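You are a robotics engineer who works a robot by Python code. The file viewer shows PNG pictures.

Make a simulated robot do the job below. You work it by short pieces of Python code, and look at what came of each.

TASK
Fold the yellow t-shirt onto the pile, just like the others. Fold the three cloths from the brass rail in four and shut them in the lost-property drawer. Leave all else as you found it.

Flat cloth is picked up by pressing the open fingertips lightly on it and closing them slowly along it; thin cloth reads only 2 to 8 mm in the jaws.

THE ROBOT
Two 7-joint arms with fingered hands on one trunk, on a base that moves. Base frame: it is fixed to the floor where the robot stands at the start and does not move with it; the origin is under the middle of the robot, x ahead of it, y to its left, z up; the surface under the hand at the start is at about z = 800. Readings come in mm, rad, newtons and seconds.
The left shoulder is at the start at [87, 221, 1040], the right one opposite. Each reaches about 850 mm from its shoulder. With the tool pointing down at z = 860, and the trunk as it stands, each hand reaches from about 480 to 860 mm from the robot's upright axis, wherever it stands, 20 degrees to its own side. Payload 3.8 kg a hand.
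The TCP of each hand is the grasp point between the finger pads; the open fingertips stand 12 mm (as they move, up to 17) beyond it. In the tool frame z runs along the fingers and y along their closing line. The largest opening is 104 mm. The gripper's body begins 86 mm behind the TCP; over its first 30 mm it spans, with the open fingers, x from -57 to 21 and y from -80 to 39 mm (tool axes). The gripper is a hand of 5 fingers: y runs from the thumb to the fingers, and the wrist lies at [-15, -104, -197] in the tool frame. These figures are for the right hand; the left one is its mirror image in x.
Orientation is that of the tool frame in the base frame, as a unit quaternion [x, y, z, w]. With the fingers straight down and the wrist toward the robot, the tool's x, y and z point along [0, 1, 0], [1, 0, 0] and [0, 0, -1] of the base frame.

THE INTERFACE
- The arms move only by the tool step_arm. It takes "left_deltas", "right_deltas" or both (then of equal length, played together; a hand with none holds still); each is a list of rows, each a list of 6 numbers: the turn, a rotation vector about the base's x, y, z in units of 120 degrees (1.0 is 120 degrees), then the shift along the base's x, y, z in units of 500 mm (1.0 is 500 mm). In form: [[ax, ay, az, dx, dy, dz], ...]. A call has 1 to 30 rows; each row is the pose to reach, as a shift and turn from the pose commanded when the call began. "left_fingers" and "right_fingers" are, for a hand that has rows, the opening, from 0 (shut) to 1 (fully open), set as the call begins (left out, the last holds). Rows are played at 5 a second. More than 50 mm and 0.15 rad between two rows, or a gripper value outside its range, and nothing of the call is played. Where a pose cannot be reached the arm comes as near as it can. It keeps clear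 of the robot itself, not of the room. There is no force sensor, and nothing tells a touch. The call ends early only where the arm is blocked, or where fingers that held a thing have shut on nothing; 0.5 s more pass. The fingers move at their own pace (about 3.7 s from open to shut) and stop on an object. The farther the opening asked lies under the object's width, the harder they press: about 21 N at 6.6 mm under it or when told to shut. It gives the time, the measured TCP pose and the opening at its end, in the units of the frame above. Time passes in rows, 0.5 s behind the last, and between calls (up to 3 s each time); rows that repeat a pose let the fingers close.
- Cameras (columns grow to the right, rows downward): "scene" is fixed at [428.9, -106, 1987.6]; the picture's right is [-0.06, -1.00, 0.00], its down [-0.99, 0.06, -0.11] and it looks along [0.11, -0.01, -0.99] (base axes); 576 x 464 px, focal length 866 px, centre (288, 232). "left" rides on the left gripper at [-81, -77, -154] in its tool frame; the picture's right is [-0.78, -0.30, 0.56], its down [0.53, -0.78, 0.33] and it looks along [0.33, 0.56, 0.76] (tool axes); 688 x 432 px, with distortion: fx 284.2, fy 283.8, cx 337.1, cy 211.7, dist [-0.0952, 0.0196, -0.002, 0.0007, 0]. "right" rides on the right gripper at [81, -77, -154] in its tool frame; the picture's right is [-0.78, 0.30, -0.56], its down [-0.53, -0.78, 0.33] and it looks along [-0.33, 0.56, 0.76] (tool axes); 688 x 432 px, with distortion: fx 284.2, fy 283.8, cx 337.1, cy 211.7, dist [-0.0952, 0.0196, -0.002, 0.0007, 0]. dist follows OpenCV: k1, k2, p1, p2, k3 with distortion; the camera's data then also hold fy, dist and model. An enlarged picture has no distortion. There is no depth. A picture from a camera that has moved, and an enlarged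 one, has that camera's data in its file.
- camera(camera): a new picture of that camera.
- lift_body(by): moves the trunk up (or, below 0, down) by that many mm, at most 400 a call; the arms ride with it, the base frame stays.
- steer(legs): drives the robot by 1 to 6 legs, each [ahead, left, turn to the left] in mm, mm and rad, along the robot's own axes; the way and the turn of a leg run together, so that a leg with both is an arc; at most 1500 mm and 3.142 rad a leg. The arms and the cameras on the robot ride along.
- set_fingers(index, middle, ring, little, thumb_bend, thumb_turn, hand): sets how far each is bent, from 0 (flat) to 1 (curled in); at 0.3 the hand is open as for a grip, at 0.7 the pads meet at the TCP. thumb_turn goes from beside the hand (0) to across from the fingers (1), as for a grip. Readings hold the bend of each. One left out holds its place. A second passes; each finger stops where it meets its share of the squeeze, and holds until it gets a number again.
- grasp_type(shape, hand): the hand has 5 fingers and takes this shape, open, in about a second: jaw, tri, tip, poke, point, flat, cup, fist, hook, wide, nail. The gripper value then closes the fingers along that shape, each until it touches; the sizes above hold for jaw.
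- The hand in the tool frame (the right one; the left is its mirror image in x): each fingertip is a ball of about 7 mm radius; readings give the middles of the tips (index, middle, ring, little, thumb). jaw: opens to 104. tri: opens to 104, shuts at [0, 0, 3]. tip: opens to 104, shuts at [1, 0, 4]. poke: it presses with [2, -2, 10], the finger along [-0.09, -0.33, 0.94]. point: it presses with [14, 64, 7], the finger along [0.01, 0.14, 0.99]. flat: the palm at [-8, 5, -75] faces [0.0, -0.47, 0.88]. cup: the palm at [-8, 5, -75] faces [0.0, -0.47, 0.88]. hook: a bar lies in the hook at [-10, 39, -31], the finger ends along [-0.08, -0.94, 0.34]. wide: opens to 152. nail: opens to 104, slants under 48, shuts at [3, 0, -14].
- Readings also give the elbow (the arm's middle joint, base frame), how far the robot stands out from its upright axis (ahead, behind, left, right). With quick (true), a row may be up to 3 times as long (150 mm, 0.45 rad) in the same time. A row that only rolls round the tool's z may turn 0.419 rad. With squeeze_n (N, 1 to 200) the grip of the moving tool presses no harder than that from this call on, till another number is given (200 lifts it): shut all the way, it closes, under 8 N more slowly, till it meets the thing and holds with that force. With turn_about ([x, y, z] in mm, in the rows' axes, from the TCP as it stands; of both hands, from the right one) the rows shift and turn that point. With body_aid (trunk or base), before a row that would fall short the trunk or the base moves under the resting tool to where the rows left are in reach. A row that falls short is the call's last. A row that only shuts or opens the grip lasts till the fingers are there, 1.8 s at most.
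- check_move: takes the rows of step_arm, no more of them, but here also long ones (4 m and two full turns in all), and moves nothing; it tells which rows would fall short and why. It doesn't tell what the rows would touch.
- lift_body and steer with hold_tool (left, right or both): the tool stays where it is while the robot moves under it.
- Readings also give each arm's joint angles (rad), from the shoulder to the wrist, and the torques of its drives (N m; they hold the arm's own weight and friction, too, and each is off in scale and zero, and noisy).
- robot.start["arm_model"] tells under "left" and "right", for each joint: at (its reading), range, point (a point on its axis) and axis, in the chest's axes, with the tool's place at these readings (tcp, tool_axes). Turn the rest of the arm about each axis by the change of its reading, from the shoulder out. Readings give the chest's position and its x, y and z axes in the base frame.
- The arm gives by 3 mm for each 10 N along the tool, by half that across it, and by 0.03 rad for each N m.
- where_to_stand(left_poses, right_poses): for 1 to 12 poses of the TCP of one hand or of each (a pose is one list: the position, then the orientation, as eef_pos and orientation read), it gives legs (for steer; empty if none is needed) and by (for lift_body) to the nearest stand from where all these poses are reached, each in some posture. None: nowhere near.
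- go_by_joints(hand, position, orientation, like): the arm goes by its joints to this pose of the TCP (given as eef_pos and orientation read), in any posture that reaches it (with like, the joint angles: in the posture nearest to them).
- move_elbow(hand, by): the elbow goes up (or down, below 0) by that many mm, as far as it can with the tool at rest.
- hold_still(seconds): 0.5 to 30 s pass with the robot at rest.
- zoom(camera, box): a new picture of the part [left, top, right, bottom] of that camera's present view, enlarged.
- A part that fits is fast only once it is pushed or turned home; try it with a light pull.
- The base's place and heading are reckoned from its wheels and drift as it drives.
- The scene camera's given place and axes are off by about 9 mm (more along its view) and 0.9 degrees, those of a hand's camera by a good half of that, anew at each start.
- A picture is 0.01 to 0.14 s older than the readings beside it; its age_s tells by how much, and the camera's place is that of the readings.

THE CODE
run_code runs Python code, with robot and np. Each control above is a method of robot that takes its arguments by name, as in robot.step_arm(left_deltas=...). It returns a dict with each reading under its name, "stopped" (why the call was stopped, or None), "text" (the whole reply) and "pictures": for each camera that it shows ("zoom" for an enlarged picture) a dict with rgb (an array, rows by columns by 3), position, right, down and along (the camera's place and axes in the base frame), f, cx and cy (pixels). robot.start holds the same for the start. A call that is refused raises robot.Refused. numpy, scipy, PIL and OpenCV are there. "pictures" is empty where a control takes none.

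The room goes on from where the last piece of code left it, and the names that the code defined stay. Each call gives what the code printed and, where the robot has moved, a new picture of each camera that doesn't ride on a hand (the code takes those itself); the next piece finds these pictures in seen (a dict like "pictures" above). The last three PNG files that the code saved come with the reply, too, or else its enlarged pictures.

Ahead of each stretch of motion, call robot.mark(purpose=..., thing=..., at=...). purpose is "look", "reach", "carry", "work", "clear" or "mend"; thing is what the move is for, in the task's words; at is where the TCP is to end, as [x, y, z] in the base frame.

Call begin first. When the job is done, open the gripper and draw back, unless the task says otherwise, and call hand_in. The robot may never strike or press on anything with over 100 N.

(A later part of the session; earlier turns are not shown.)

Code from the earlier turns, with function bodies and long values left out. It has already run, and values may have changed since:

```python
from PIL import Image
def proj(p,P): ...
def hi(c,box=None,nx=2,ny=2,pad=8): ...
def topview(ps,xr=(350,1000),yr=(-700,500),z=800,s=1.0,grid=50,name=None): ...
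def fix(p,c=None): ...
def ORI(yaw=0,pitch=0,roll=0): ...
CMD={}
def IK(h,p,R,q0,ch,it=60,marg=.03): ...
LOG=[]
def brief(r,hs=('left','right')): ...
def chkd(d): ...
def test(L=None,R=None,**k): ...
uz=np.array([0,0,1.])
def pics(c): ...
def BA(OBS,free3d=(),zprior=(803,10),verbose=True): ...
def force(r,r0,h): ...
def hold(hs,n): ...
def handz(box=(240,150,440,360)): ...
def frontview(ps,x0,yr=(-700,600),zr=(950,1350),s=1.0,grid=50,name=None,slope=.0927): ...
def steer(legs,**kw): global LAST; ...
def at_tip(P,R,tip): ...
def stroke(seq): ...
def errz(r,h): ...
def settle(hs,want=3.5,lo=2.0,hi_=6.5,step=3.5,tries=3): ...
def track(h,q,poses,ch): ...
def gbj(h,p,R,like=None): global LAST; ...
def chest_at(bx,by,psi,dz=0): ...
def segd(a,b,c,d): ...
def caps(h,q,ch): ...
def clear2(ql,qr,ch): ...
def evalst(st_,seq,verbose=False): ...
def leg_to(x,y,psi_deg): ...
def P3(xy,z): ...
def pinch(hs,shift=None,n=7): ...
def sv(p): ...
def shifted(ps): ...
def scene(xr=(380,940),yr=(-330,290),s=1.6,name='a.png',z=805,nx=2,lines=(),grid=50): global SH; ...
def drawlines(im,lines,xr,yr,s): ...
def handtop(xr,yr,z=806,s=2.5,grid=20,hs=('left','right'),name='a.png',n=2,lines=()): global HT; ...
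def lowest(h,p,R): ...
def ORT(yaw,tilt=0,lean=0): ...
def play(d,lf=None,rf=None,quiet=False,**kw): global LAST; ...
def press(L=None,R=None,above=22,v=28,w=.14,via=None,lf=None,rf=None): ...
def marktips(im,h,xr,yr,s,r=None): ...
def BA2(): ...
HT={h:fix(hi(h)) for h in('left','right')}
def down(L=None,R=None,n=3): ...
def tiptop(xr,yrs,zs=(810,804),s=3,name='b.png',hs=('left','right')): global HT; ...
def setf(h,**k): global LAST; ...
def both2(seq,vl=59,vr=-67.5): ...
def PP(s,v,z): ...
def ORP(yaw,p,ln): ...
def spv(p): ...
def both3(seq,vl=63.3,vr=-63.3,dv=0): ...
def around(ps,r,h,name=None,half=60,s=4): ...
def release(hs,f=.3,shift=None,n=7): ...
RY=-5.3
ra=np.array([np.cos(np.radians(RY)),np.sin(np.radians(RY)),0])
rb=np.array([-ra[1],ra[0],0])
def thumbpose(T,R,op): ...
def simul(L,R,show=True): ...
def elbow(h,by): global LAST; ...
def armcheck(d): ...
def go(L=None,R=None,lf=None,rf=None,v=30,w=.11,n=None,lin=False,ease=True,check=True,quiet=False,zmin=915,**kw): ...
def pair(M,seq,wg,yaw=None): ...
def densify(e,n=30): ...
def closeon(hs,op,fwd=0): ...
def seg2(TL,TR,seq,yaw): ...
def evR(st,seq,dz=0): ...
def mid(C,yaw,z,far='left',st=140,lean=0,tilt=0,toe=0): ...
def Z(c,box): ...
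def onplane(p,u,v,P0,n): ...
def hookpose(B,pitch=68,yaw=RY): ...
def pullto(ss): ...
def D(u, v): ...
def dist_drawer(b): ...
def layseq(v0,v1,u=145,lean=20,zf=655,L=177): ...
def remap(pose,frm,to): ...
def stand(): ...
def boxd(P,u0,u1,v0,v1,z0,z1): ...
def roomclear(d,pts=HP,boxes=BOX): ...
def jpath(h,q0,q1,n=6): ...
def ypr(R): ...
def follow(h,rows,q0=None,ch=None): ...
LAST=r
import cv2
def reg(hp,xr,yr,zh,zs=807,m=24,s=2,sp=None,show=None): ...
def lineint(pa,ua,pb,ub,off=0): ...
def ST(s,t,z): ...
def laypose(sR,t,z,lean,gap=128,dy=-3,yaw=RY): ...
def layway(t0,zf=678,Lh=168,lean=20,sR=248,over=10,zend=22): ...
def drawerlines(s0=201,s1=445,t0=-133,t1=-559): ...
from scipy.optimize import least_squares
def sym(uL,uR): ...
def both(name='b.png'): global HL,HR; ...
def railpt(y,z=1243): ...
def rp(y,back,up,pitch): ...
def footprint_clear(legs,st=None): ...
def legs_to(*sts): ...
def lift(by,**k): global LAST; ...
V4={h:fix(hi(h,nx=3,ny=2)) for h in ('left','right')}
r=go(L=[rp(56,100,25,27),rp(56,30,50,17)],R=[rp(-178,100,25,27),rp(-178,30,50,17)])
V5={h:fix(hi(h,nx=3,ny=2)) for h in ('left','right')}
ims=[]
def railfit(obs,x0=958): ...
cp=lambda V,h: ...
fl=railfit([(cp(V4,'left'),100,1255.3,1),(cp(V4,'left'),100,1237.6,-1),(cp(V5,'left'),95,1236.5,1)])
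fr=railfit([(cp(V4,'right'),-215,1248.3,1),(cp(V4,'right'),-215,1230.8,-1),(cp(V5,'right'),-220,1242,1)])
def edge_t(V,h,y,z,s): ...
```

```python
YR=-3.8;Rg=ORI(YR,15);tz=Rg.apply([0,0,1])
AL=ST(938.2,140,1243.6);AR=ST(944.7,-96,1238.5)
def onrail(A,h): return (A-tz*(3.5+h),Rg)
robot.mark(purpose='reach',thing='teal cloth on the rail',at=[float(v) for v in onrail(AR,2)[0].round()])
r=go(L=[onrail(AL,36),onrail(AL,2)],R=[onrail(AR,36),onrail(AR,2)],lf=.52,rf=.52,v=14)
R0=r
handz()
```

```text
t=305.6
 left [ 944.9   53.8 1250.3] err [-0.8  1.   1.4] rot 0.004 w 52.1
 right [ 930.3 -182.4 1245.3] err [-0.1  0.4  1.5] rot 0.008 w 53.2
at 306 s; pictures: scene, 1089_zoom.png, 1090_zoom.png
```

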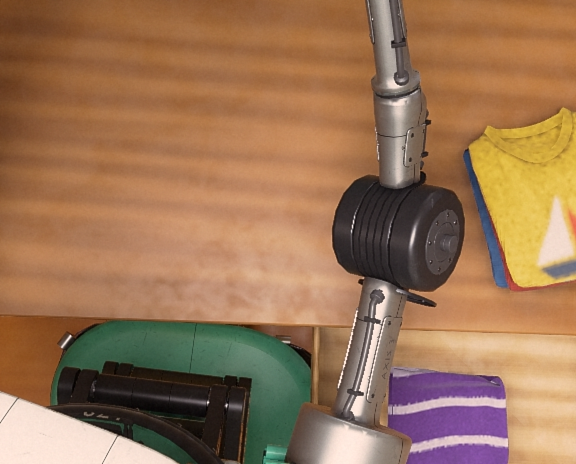

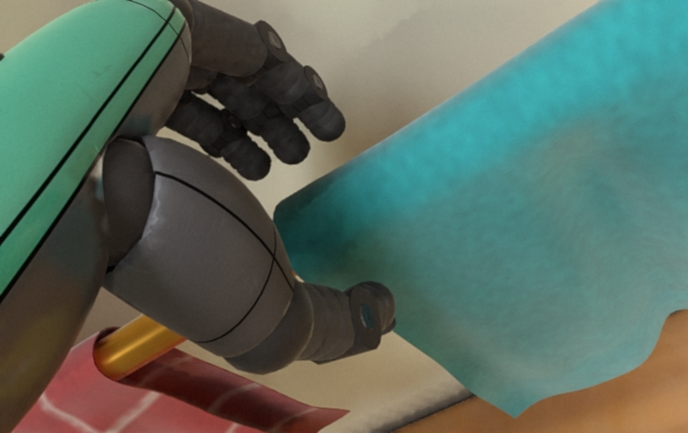

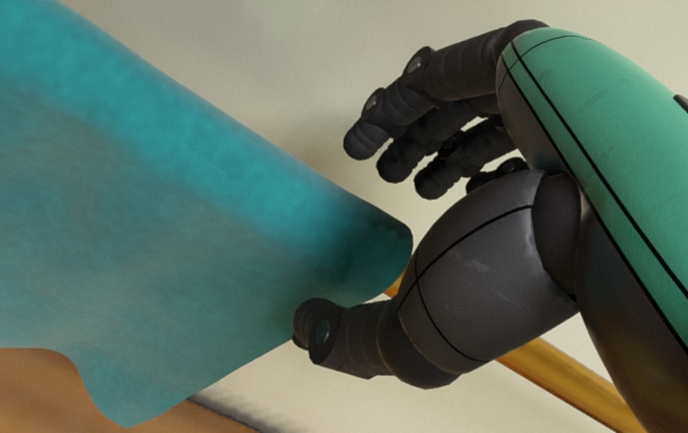

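```python
def railoverlay(A,ax,name='a.png',rr=(8.4,14.5)):
    ims=[]
    for h in ('left','right'):
        z=Z(h,(200,130,480,380));im=z['rgb'].copy();c=np.array(z['position'])
        dv=A[h]-c;dv-=ax*(dv@ax);n=np.cross(ax,dv);n/=np.linalg.norm(n)
        for r_,col in ((rr[0],(255,0,0)),(-rr[0],(255,0,0)),(rr[1],(255,255,0))):
            sg=np.sign(n[2]);P=A[h]+n*sg*r_+np.outer([-70,150] if h=='left' else [-150,70],ax);u=proj(z,P).round().astype(int)
            cv2.line(im,tuple(int(v) for v in u[0]),tuple(int(v) for v in u[1]),col,1)
        ims.append(im)
    Image.fromarray(np.vstack(ims)).resize((1032,1299)).save(name)
axr=(AL-uz*5-AR)/np.linalg.norm(AL-uz*5-AR)
railoverlay({'left':AL,'right':AR},axr)
```

```text
at 306 s; pictures: a.png
```

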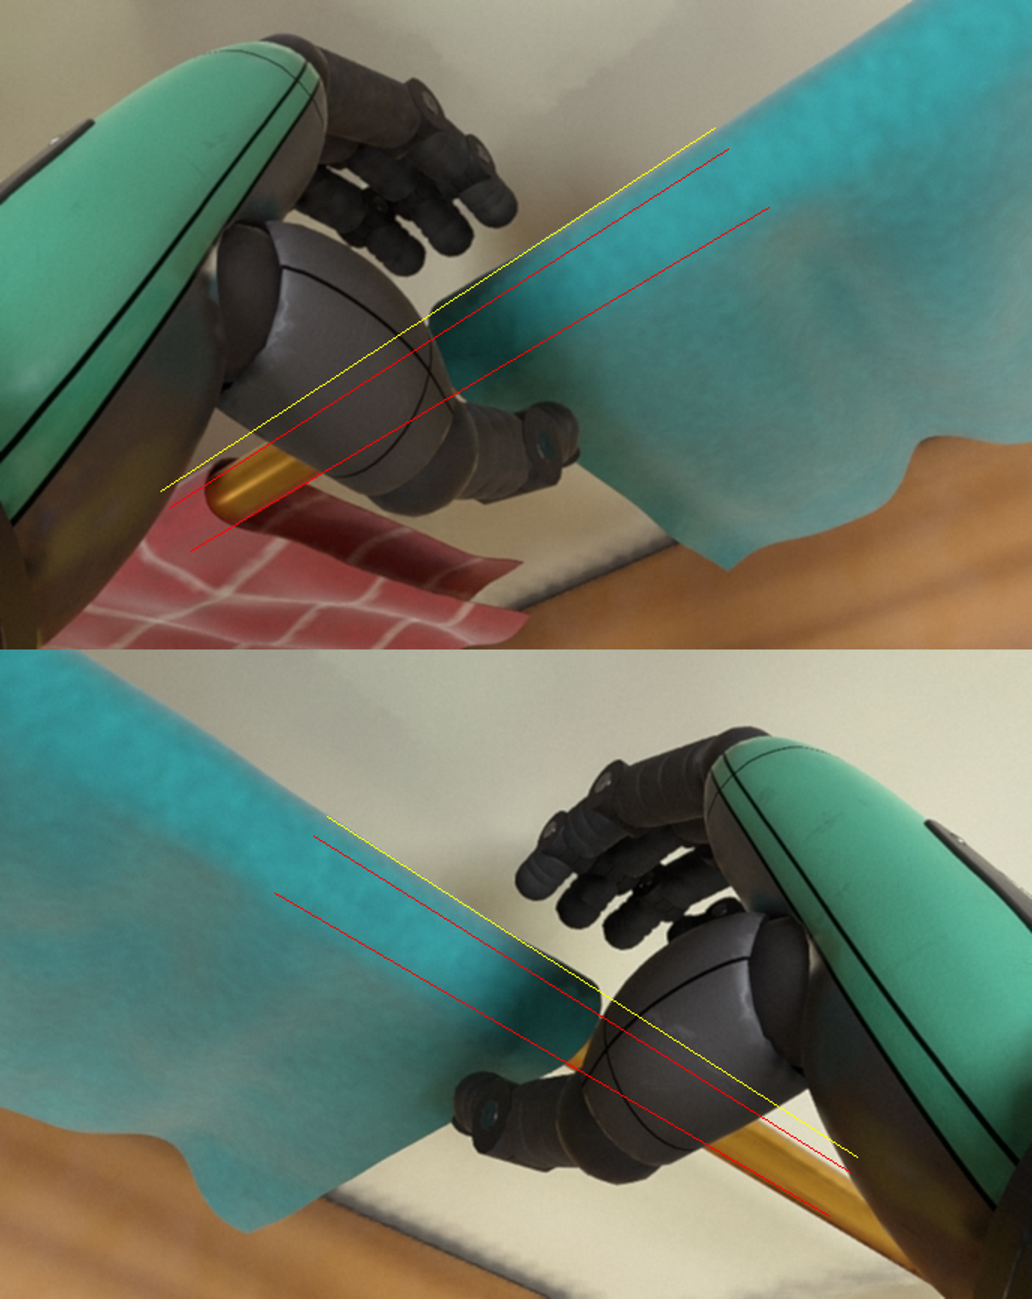

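```python
robot.mark(purpose='work',thing='pinch the teal cloth at its middle, off the rail',at=[float(v) for v in onrail(AR,32)[0].round()])
def both_rows(hs_): return {'left':[onrail(AL,h) for h in hs_],'right':[onrail(AR,h) for h in hs_]}
r=play(both_rows([1.5,1,1,1,1,1]),lf=0,rf=0,squeeze_n=10)
print(r['left_fingertips'],r['right_fingertips'])
print(force(r,R0,'left').round(1),force(r,R0,'right').round(1))
handz()
```

```text
t=308.7
 left [ 945.6   53.2 1252.2] err [-0.4  0.4  4.3] rot 0.008 w 15.2
 right [ 930.8 -183.  1245.4] err [ 0.2 -0.2  2.6] rot 0.008 w 14.2
[[-5.8, 14.9, 4.8], [11.0, 14.8, 5.1], [28.6, 9.8, 1.2], [42.4, 8.1, -12.2], [0.3, -19.7, 3.2]] [[6.1, 14.3, 5.1], [-11.7, 13.3, 5.7], [-27.2, 8.7, 0.9], [-42.6, 7.3, -11.8], [-0.7, -21.7, 4.0]]
[ 3.9 -0.8  4.3] [ 2.3 -0.9  3.3]
at 309 s; pictures: scene, 1095_zoom.png, 1096_zoom.png
```

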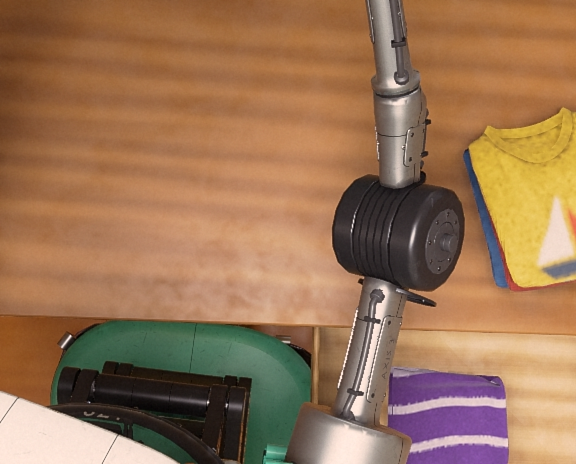

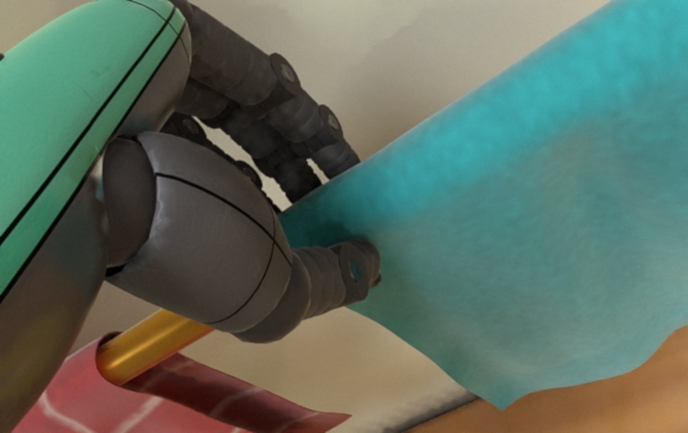

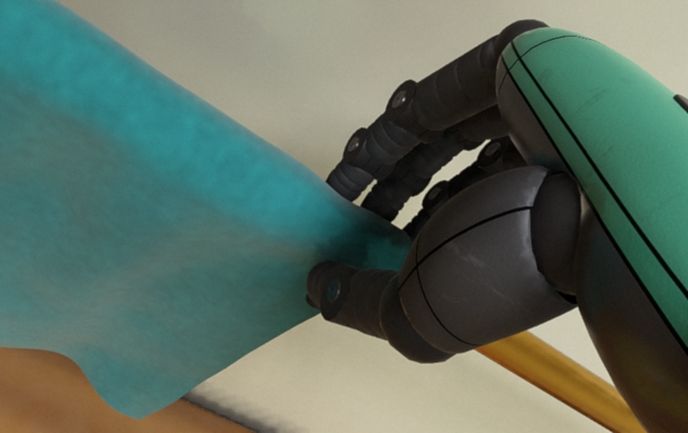

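```python
ty=Rg.apply([0,1,0])
hs_=[3.5,6,8,10,11.5,13,14.5,16,18,21,26,33]
d={'left':[(onrail(AL,h)[0]-ty*2.4*min(1,(i+1)/4),Rg) for i,h in enumerate(hs_)],'right':[(onrail(AR,h)[0]-ty*3.5*min(1,(i+1)/4),Rg) for i,h in enumerate(hs_)]}
try:
    r=play(d)
except RuntimeError as e:
    print(e);r=LAST
print(r['left_fingertips'],r['right_fingertips'])
handz()
```

```text
t=311.6
 left [ 934.1   53.8 1280. ] err [-1.3  0.3  1.8] rot 0.003 w 6.8
 right [ 918.8 -182.4 1274. ] err [-0.2 -0.4  1.1] rot 0.006 w 4.2
[[-5.9, 8.4, 3.8], [11.2, 7.8, 2.9], [27.6, 2.9, -0.7], [42.7, 5.0, -12.0], [-2.0, -9.1, 2.5]] [[5.9, 8.1, 3.9], [-10.0, 7.9, 4.7], [-26.9, 4.2, -1.1], [-42.9, 3.2, -11.3], [-0.6, -9.8, 1.7]]
at 312 s; pictures: scene, 1099_zoom.png, 1100_zoom.png
```

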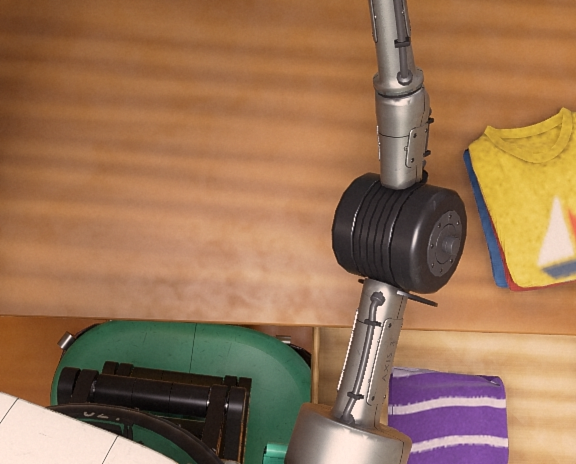

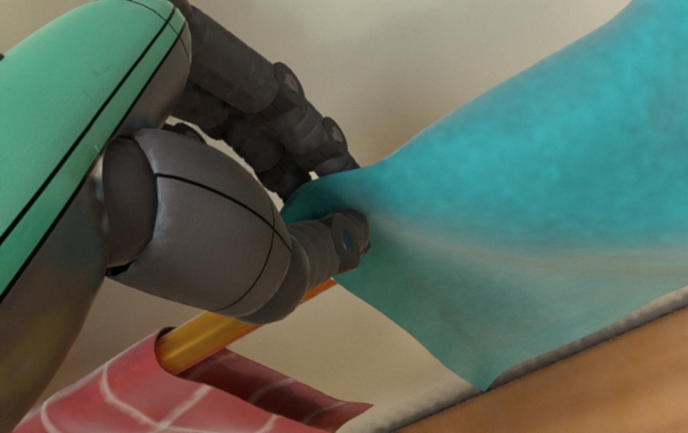

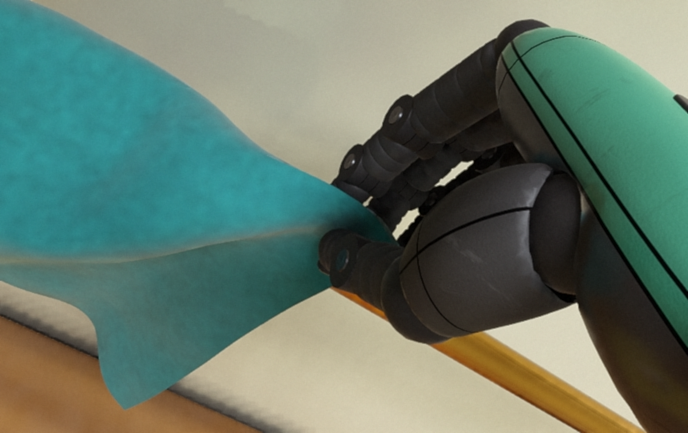

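```python
pl,prr=CMD['left'][0],CMD['right'][0]
def off(back,up,pitch): return (pl-ra*back+uz*up,ORI(YR,pitch)),(prr-ra*back+uz*up,ORI(YR,pitch))
W=[off(25,35,18),off(95,95,25),off(185,125,28)]
test(L=[w[0] for w in W],R=[w[1] for w in W])
def side(C,z,pitch,wg=236,yaw=RY):
    a=np.array([np.cos(np.radians(yaw)),np.sin(np.radians(yaw)),0]);b=np.array([-a[1],a[0],0])
    return (P3(C,z+3)+b*wg/2,ORI(yaw,pitch)),(P3(C,z-3)-b*wg/2,ORI(yaw,pitch))
for st in [(0,95,-5.3),(20,95,-5.3),(40,95,-5.3),(20,110,-12)]:
  for sf in (495,515):
    tc=95 if st[2]>-6 else 55
    seq=[side(ST(sf+190,tc,0)[:2],1010,5),side(ST(sf+5,tc,0)[:2],828,22),side(ST(sf-25,tc,0)[:2],870,15)]
    print(st,sf,evalst(st,seq),evalst(st,[mid(ST(sf+95,tc,0)[:2],RY,812,st=145),mid(ST(sf+95,tc,0)[:2],RY,985,st=145)]),footprint_clear([[0,0,0]],st)[0])
```

```text
10 rows: every row is in reach
(0, 95, -5.3) 495 [(0, 0, 26, 204), (0, 0, 26, 103), (0, 3, 27, 76)] [(0, 0, 39, 159), (8, 0, 34, 125)] 71
(0, 95, -5.3) 515 [(0, 0, 26, 201), (0, 0, 26, 123), (0, 0, 26, 95)] [(13, 0, 34, 147), (26, 0, 27, 101)] 71
(20, 95, -5.3) 495 [(0, 0, 26, 202), (0, 1, 26, 84), (27, 33, 30, 75)] [(0, 0, 39, 177), (0, 0, 39, 140)] 73
(20, 95, -5.3) 515 [(0, 0, 26, 204), (0, 0, 26, 103), (0, 4, 27, 76)] [(0, 0, 39, 158), (8, 0, 35, 110)] 73
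(40, 95, -5.3) 495 [(0, 0, 26, 197), (27, 33, 31, 82), (52, 64, 32, 74)] [(0, 0, 39, 189), (0, 0, 39, 148)] 75
(40, 95, -5.3) 515 [(0, 0, 26, 201), (0, 2, 26, 84), (25, 34, 30, 74)] [(0, 0, 39, 176), (0, 0, 39, 139)] 75
(20, 110, -12) 495 [(0, 0, 26, 203), (0, 0, 26, 75), (26, 10, 26, 66)] [(0, 0, 39, 191), (0, 0, 39, 161)] 67
(20, 110, -12) 515 [(0, 0, 26, 201), (0, 0, 26, 94), (2, 0, 26, 68)] [(0, 0, 39, 178), (0, 0, 39, 135)] 67
at 312 s; pictures: scene
```

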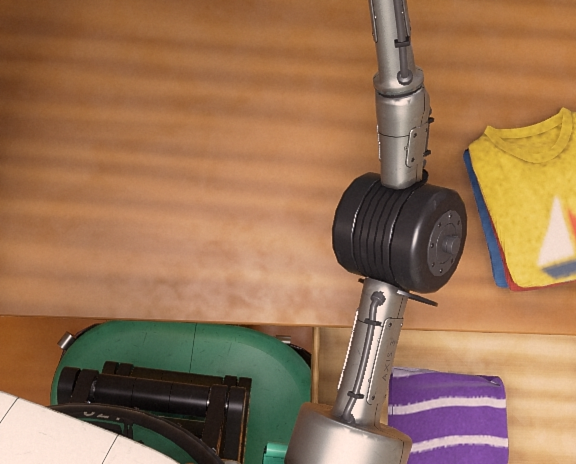

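```python
robot.mark(purpose='carry',thing='teal cloth, halved, to the table',at=[500,-110,825])
r=go(L=[w[0] for w in W],R=[w[1] for w in W],lf=0,rf=0,v=26,squeeze_n=200)
both()
```

```text
t=315.2
 left [ 749.8   71.9 1405.1] err [-1.4  1.3  1.9] rot 0.003 w 0.0
 right [ 733.8 -165.4 1399.1] err [-1.  -0.5  1.2] rot 0.003 w 0.0
at 315 s; pictures: scene, b.png
```

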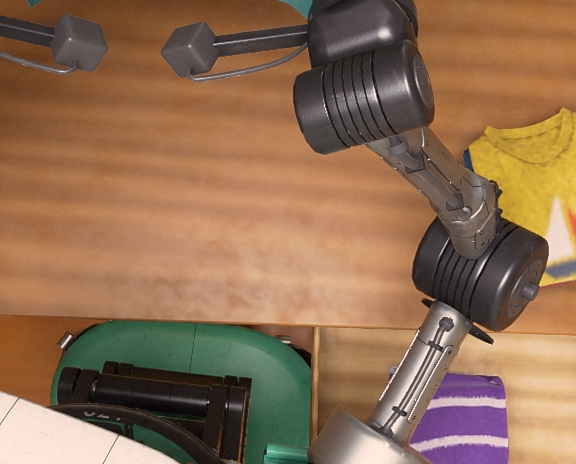

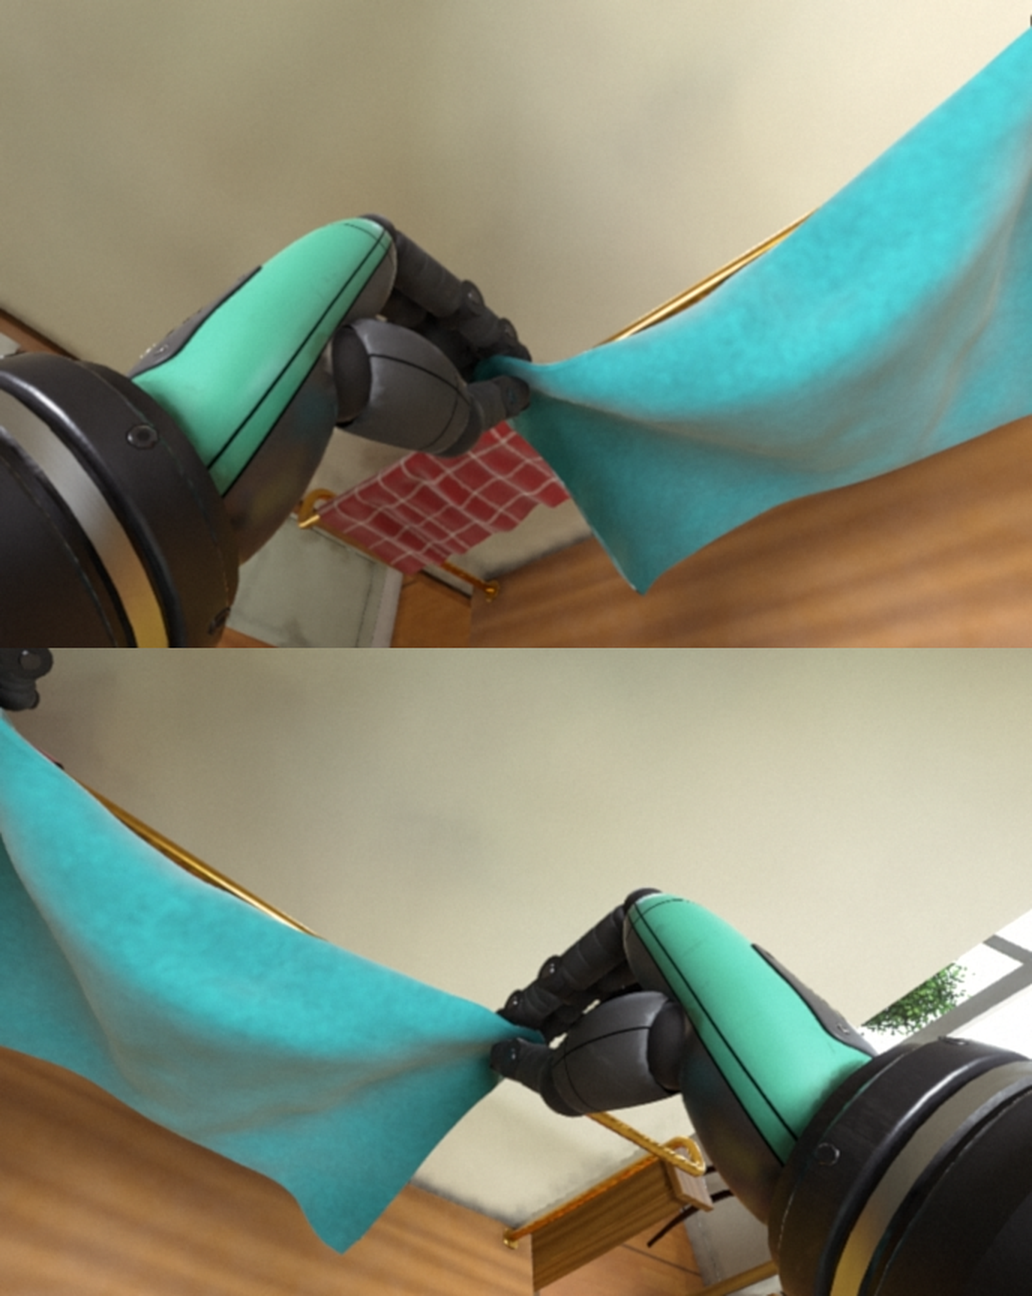

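```python
ST1=(12,110,-11)
print(footprint_clear(legs_to(ST1)))
steer([leg_to(*ST1)])
lift(-140)
WG=240
def sd(s,z,pitch,t=55,wg=None,yaw=RY): return side(ST(s,t,0)[:2],z,pitch,wg or WG,yaw)
W=[sd(640,1130,18),sd(700,1020,8)]
test(L=[w[0] for w in W],R=[w[1] for w in W]);simul([w[0] for w in W],[w[1] for w in W])
r=go(L=[w[0] for w in W],R=[w[1] for w in W],v=28)
both()
```

```text
(68, (12, 110, np.float64(-11.0)))
steer None [15.8, 110.4, -0.194] [539.4, 81.6, 1404.6] [514.8, -154.2, 1398.6] [570.0, 350.0, 350.0, 410.0]
lift None [537.8, 82.2, 1267.3] [513.7, -154.1, 1261.0] [62.4, 100.8, 1051.1] [0.9448, -0.1848, -0.2706] [-132.0, 325.0]
12 rows: every row is in reach
ik [0. 0.] clear [28. 84.] min z elbow/wrist [1045. 1204.  994. 1198.] elbows [ 428.  379. 1045.] [ 323. -239.  994.]
t=326.1
 left [ 714.7  109.2 1020.3] err [ 1.5 -0.4 -2.7] rot 0.004 w 0.0
 right [ 691.7 -129.  1014.9] err [ 0.7  0.4 -2.1] rot 0.002 w 0.0
at 326 s; pictures: scene, b.png
```

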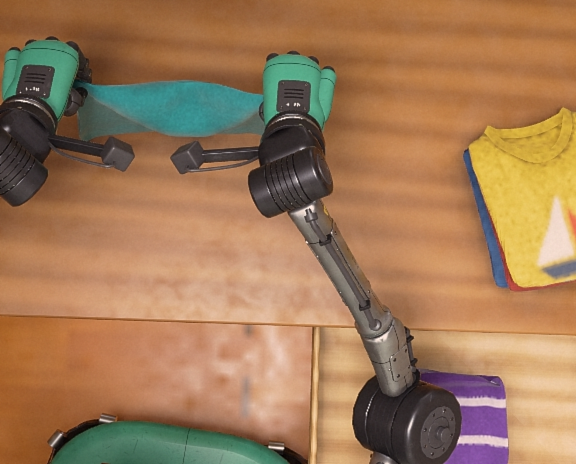

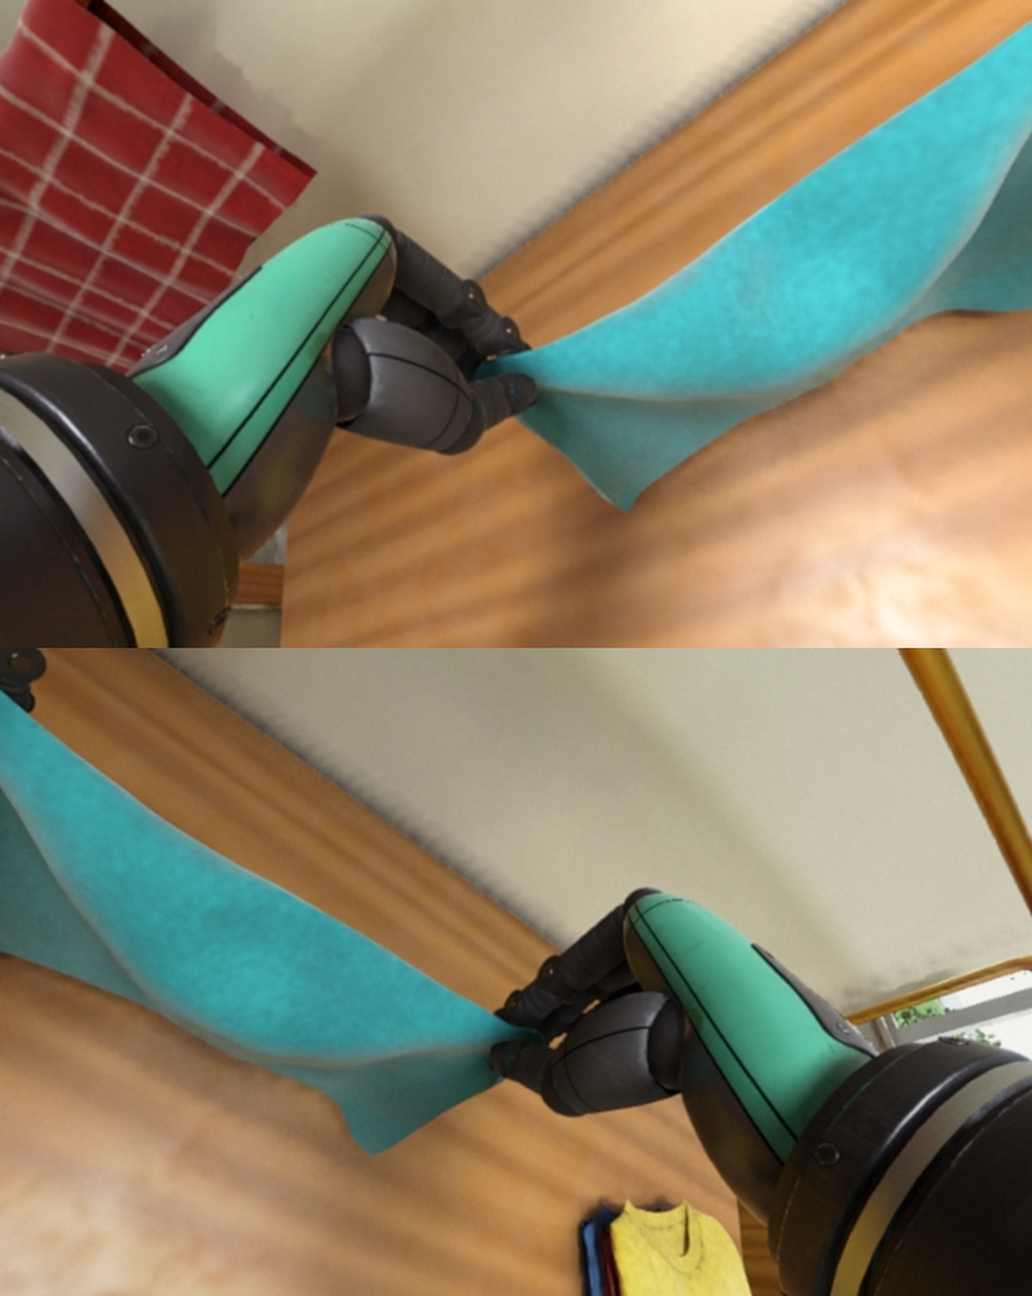

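```python
V6={h:fix(hi(h,nx=3,ny=2)) for h in ('left',)}
W=[sd(690,978,9),sd(610,915,15),sd(535,853,22),sd(510,826,24)]
test(L=[w[0] for w in W],R=[w[1] for w in W]);simul([w[0] for w in W],[w[1] for w in W])
r=go(L=[w[0] for w in W],R=[w[1] for w in W],v=22)
both()
scene(xr=(440,780),yr=(-200,240),s=2.6,grid=20)
```

```text
11 rows: every row is in reach
ik [0. 0.] clear [30. 86.] min z elbow/wrist [965. 967. 893. 961.] elbows [365. 487. 965.] [ 130. -367.  893.]
t=331.6
 left [525.1 126.6 827.1] err [ 1.1 -0.5 -1.9] rot 0.004 w 0.0
 right [ 502.4 -111.9  820.7] err [ 0.6 -0.1 -2.3] rot 0.006 w 0.0
at 332 s; pictures: scene, b.png, a.png
```

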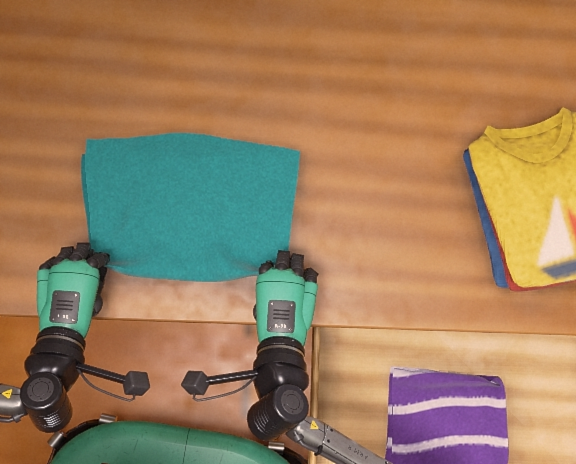

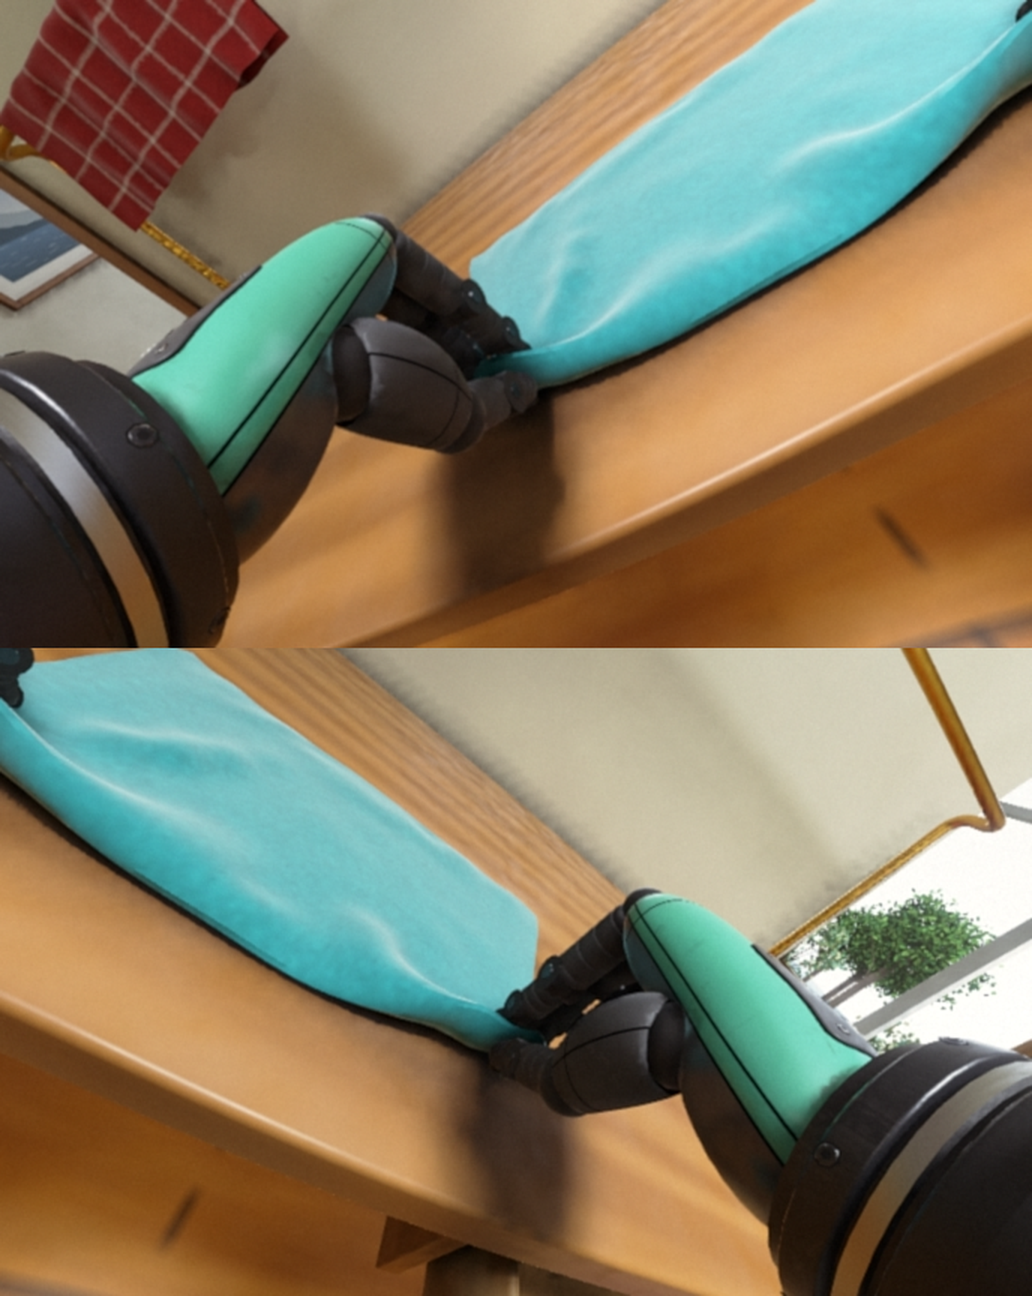

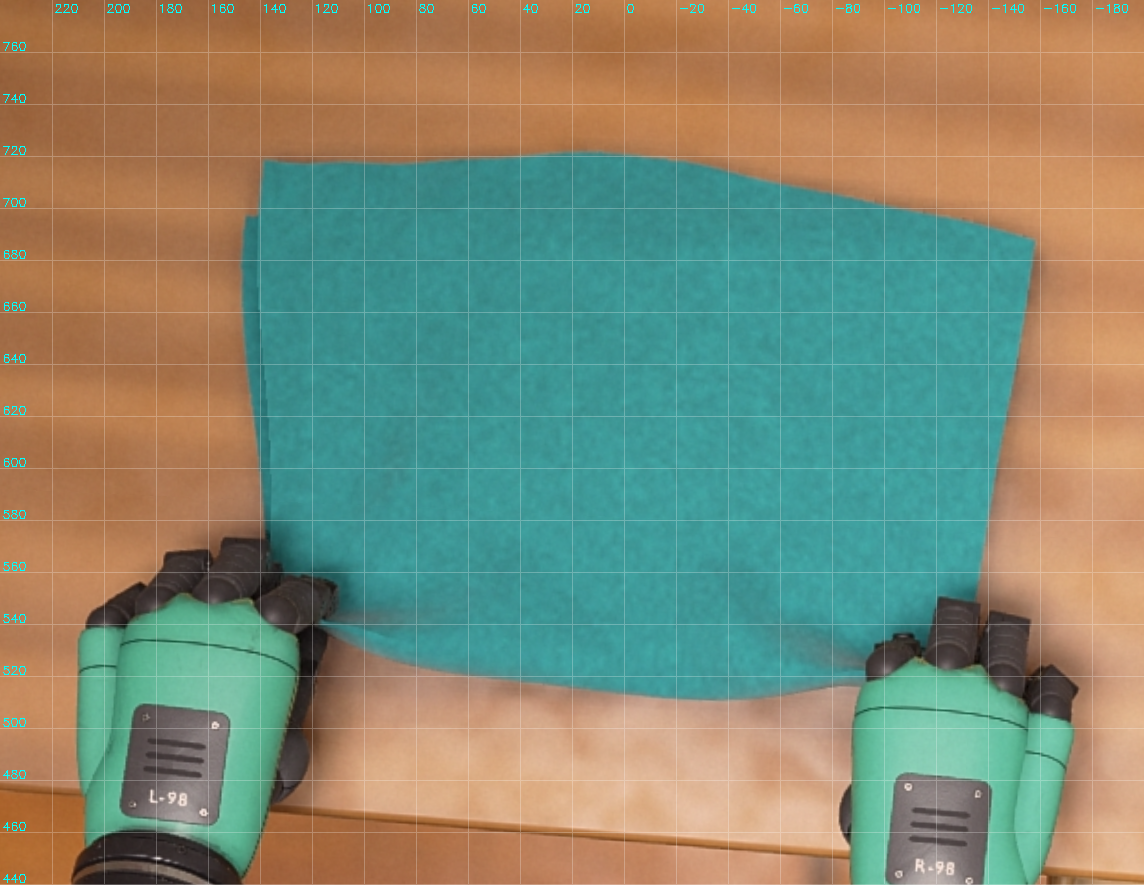

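```python
robot.mark(purpose='clear',thing='teal cloth',at=[480,-110,870])
rows=[sd(510-13*min(1,i/6),827,24) for i in range(1,8)]
r=play({'left':[a[0] for a in rows],'right':[a[1] for a in rows]},lf=.3,rf=.3)
W=[sd(490,836,22,wg=246),sd(492,880,14,wg=262)]
test(L=[w[0] for w in W],R=[w[1] for w in W])
r=go(L=[w[0] for w in W],R=[w[1] for w in W],n=4,zmin=880)
both()
scene(xr=(440,780),yr=(-200,240),s=2.6,grid=20)
```

```text
t=333.1
 left [513.1 128.1 827.3] err [ 2.1 -0.2 -2.7] rot 0.004 w 32.1
 right [ 489.9 -111.1  821.8] err [ 1.  -0.5 -2.2] rot 0.006 w 32.0
2 rows: every row is in reach
t=334.4
 left [508.1 139.4 880.2] err [ 1.  -0.4 -2.8] rot 0.007 w 32.1
 right [ 484.2 -120.9  875. ] err [ 1.3  0.2 -2. ] rot 0.008 w 32.0
at 334 s; pictures: scene, b.png, a.png
```

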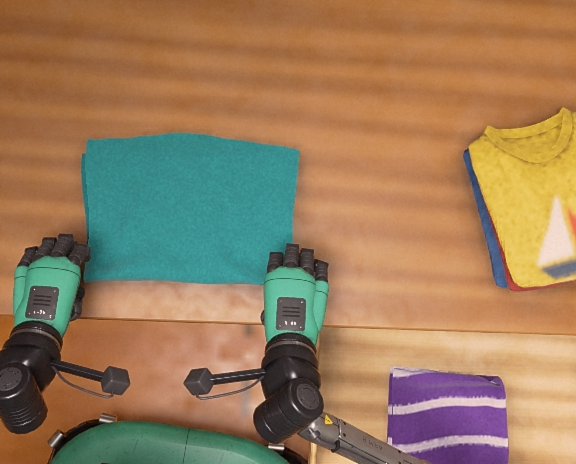

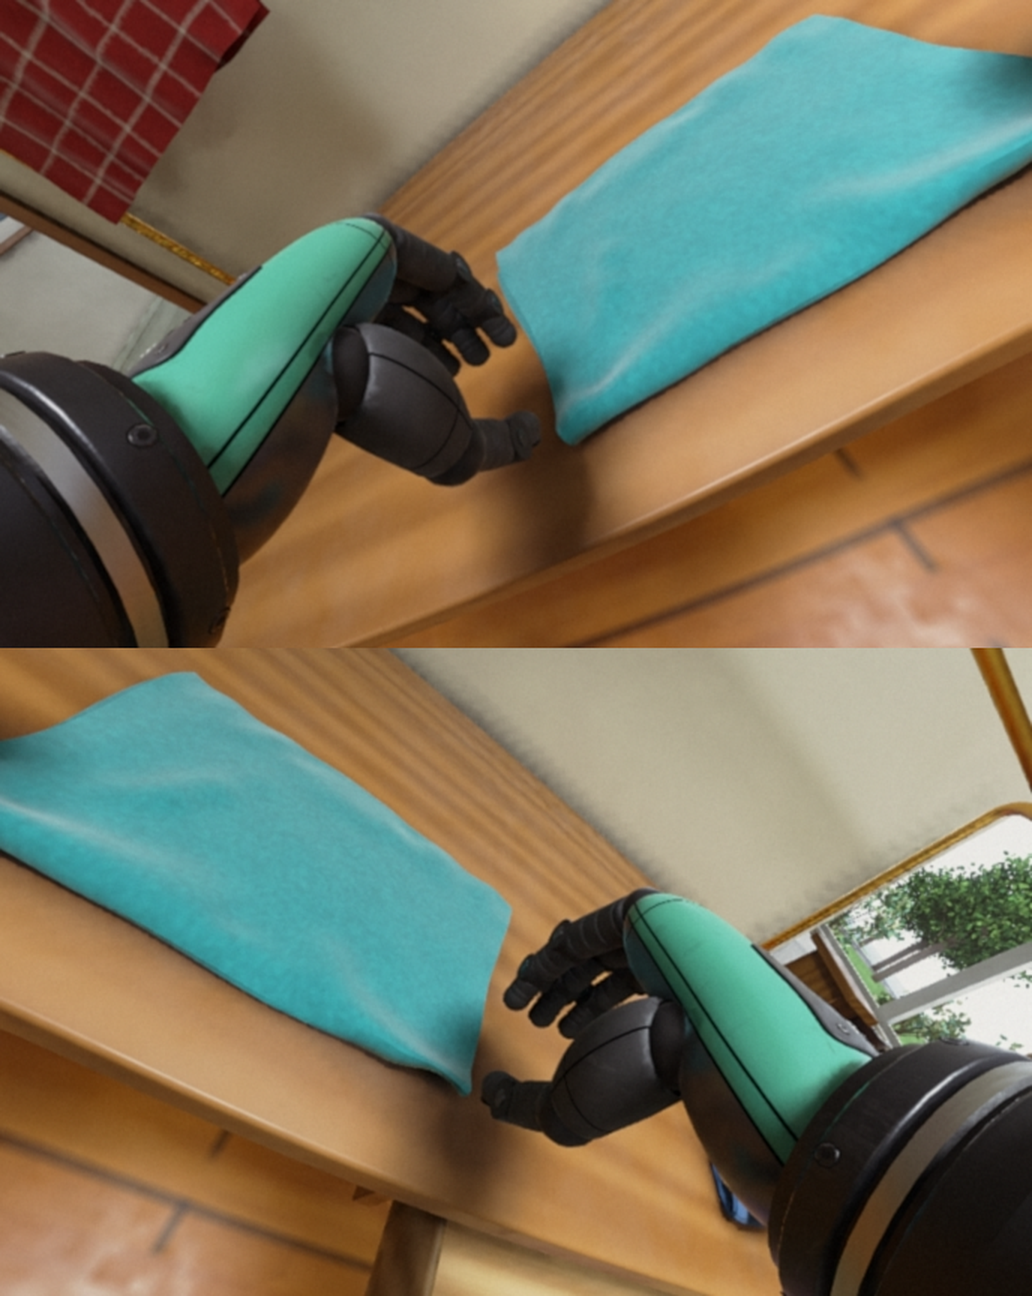

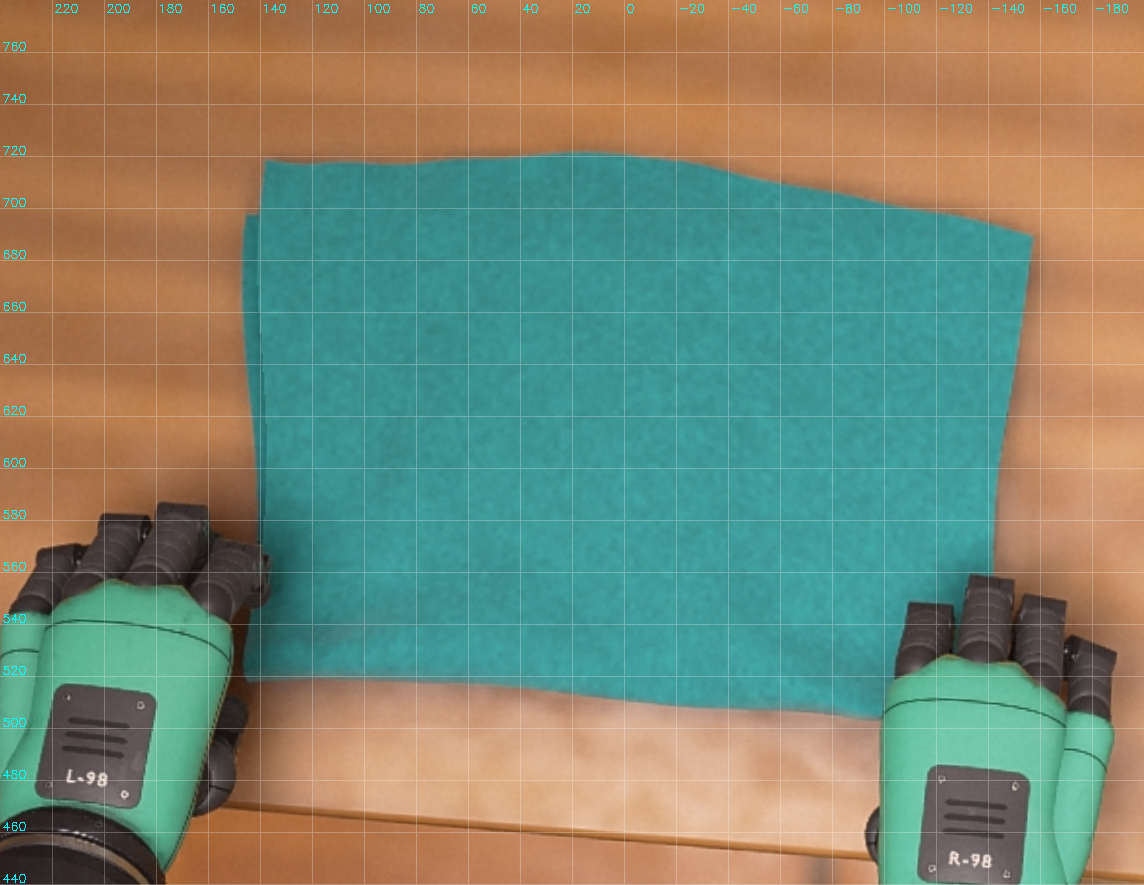

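```python
SH0=SH
handtop(xr=(470,740),yr=[(-170,170),(-170,170)],z=805,s=2,grid=20,name='b.png')
C=np.array([606,-1.5])+[-12,3]
L1,R1=mid(C,-3.7,858,st=140)
Lw=[(np.array([590,105,890.]),ORI(-45,6)),L1];Rw=[(np.array([490,-85,885.]),ORI(35,5)),R1]
test(L=Lw,R=Rw);simul(Lw,Rw)
```

```text
17 rows: every row is in reach
ik [0. 0.] clear [37. 77.] min z elbow/wrist [ 994. 1052.  917. 1046.] elbows [ 435.  308. 1008.] [ 283. -275.  928.]
at 334 s; pictures: scene, b.png
```

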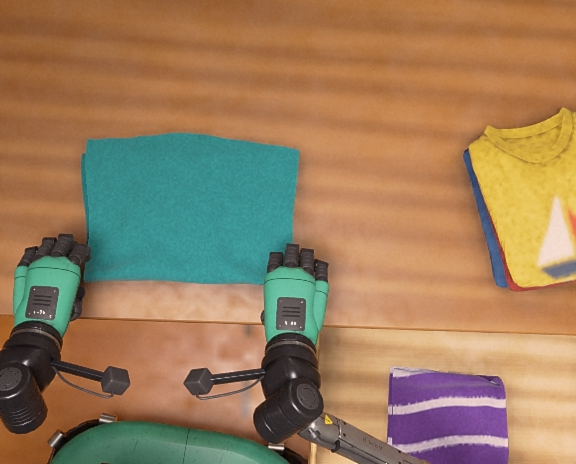

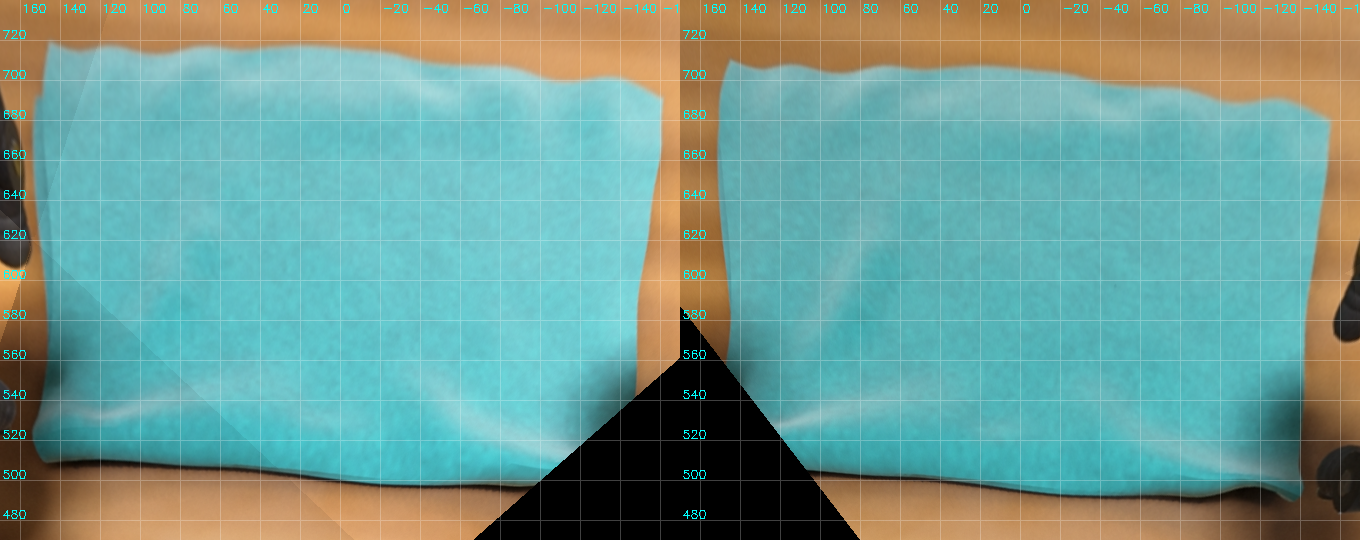

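```python
RL=ORI(-93.5);RR=ORI(86.5)
L1=(np.array([668,-4,858.]),RL);R1=(np.array([524,3,852.]),RR)
Lw=[(np.array([595,105,888.]),ORI(-45,6)),L1];Rw=[(np.array([492,-85,883.]),ORI(35,5)),R1]
robot.mark(purpose='reach',thing='teal cloth, its midline',at=[524,3,810])
r=go(L=Lw,R=Rw,lf=.4,rf=.4,w=.13,zmin=900)
handtop(xr=(470,740),yr=[(-170,170),(-170,170)],z=805,s=2,grid=20,name='b.png')
print(r['left_joint angles'],r['right_joint angles'])
```

```text
t=337.6
 left [669.4  -5.  856.1] err [ 1.4 -1.  -1.9] rot 0.008 w 41.6
 right [525.    2.9 850. ] err [ 1.  -0.1 -2. ] rot 0.004 w 41.6
[1.689, 0.244, -1.159, 0.859, 1.712, -1.339, -0.906] [1.346, 0.452, -0.881, 1.597, 1.55, -1.522, -0.735]
at 338 s; pictures: scene, b.png
```

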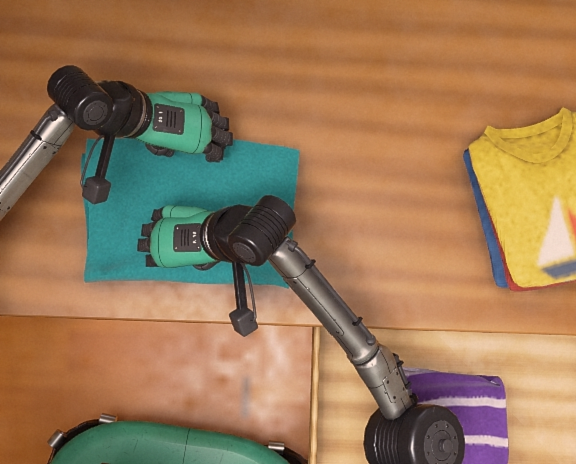

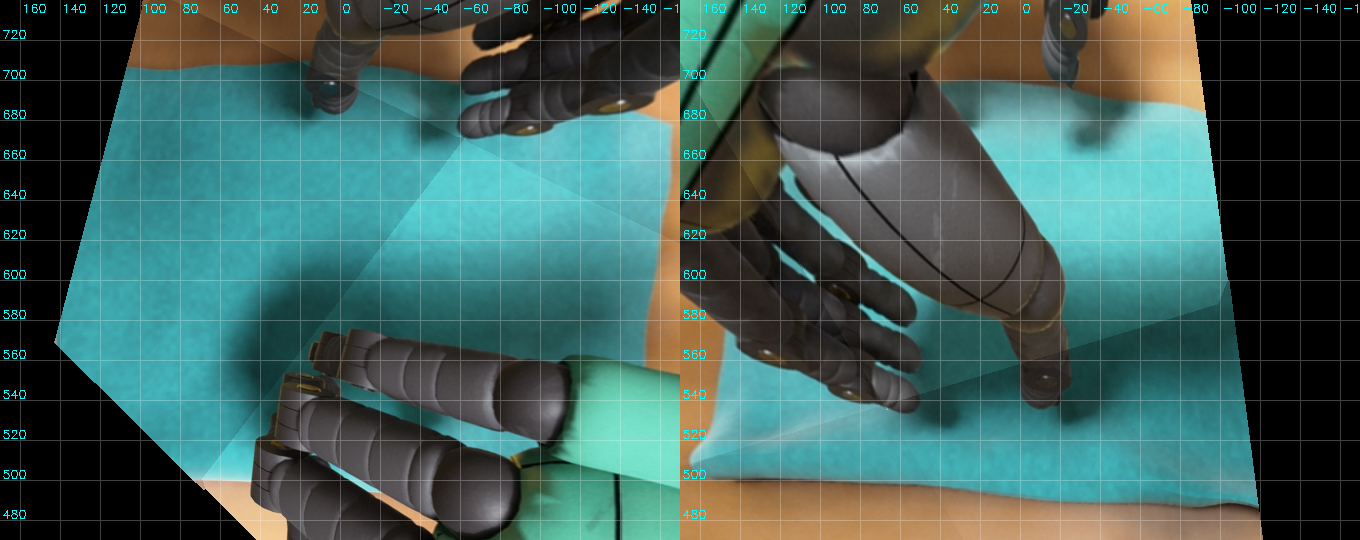

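```python
def reg2(hp,xr,yr,zh,zs=807,m=22,s=2,sp=None):
    A=topview(sp or SH,xr=xr,yr=yr,z=zs,s=s,grid=0);B=topview(hp,xr=(xr[0]-m,xr[1]+m),yr=(yr[0]-m,yr[1]+m),z=zh,s=s,grid=0)
    def g(a):
        a=np.log(a.astype(np.float32)[...,1]+8);a=cv2.GaussianBlur(a,(0,0),1.6);return np.clip(a-cv2.GaussianBlur(a,(0,0),5),-.03,.03)
    c=cv2.matchTemplate(g(B),g(A),cv2.TM_CCOEFF_NORMED);j,i=np.unravel_index(c.argmax(),c.shape)
    return (float(m-j/s),float(m-i/s),round(float(c.max()),2))
for zh in (807,811): print('left',zh,reg2(HT['left'],(630,680),(-50,60),zh,sp=SH0),reg2(HT['left'],(600,660),(-120,-20),zh,sp=SH0))
for zh in (804,808): print('right',zh,reg2(HT['right'],(545,680),(-75,-35),zh,sp=SH0),reg2(HT['right'],(520,545),(-70,60),zh,zs=812,sp=SH0))
```

```text
left 807 (-13.0, -2.5, 0.59) (-14.0, -4.5, 0.67)
left 811 (-14.0, -1.0, 0.7) (-14.0, -1.5, 0.75)
right 804 (-16.0, 5.5, 0.53) (-15.5, 6.5, 0.32)
right 808 (-19.0, 5.0, 0.5) (-17.0, 6.0, 0.37)
at 338 s; pictures: none, as the robot has not moved
```

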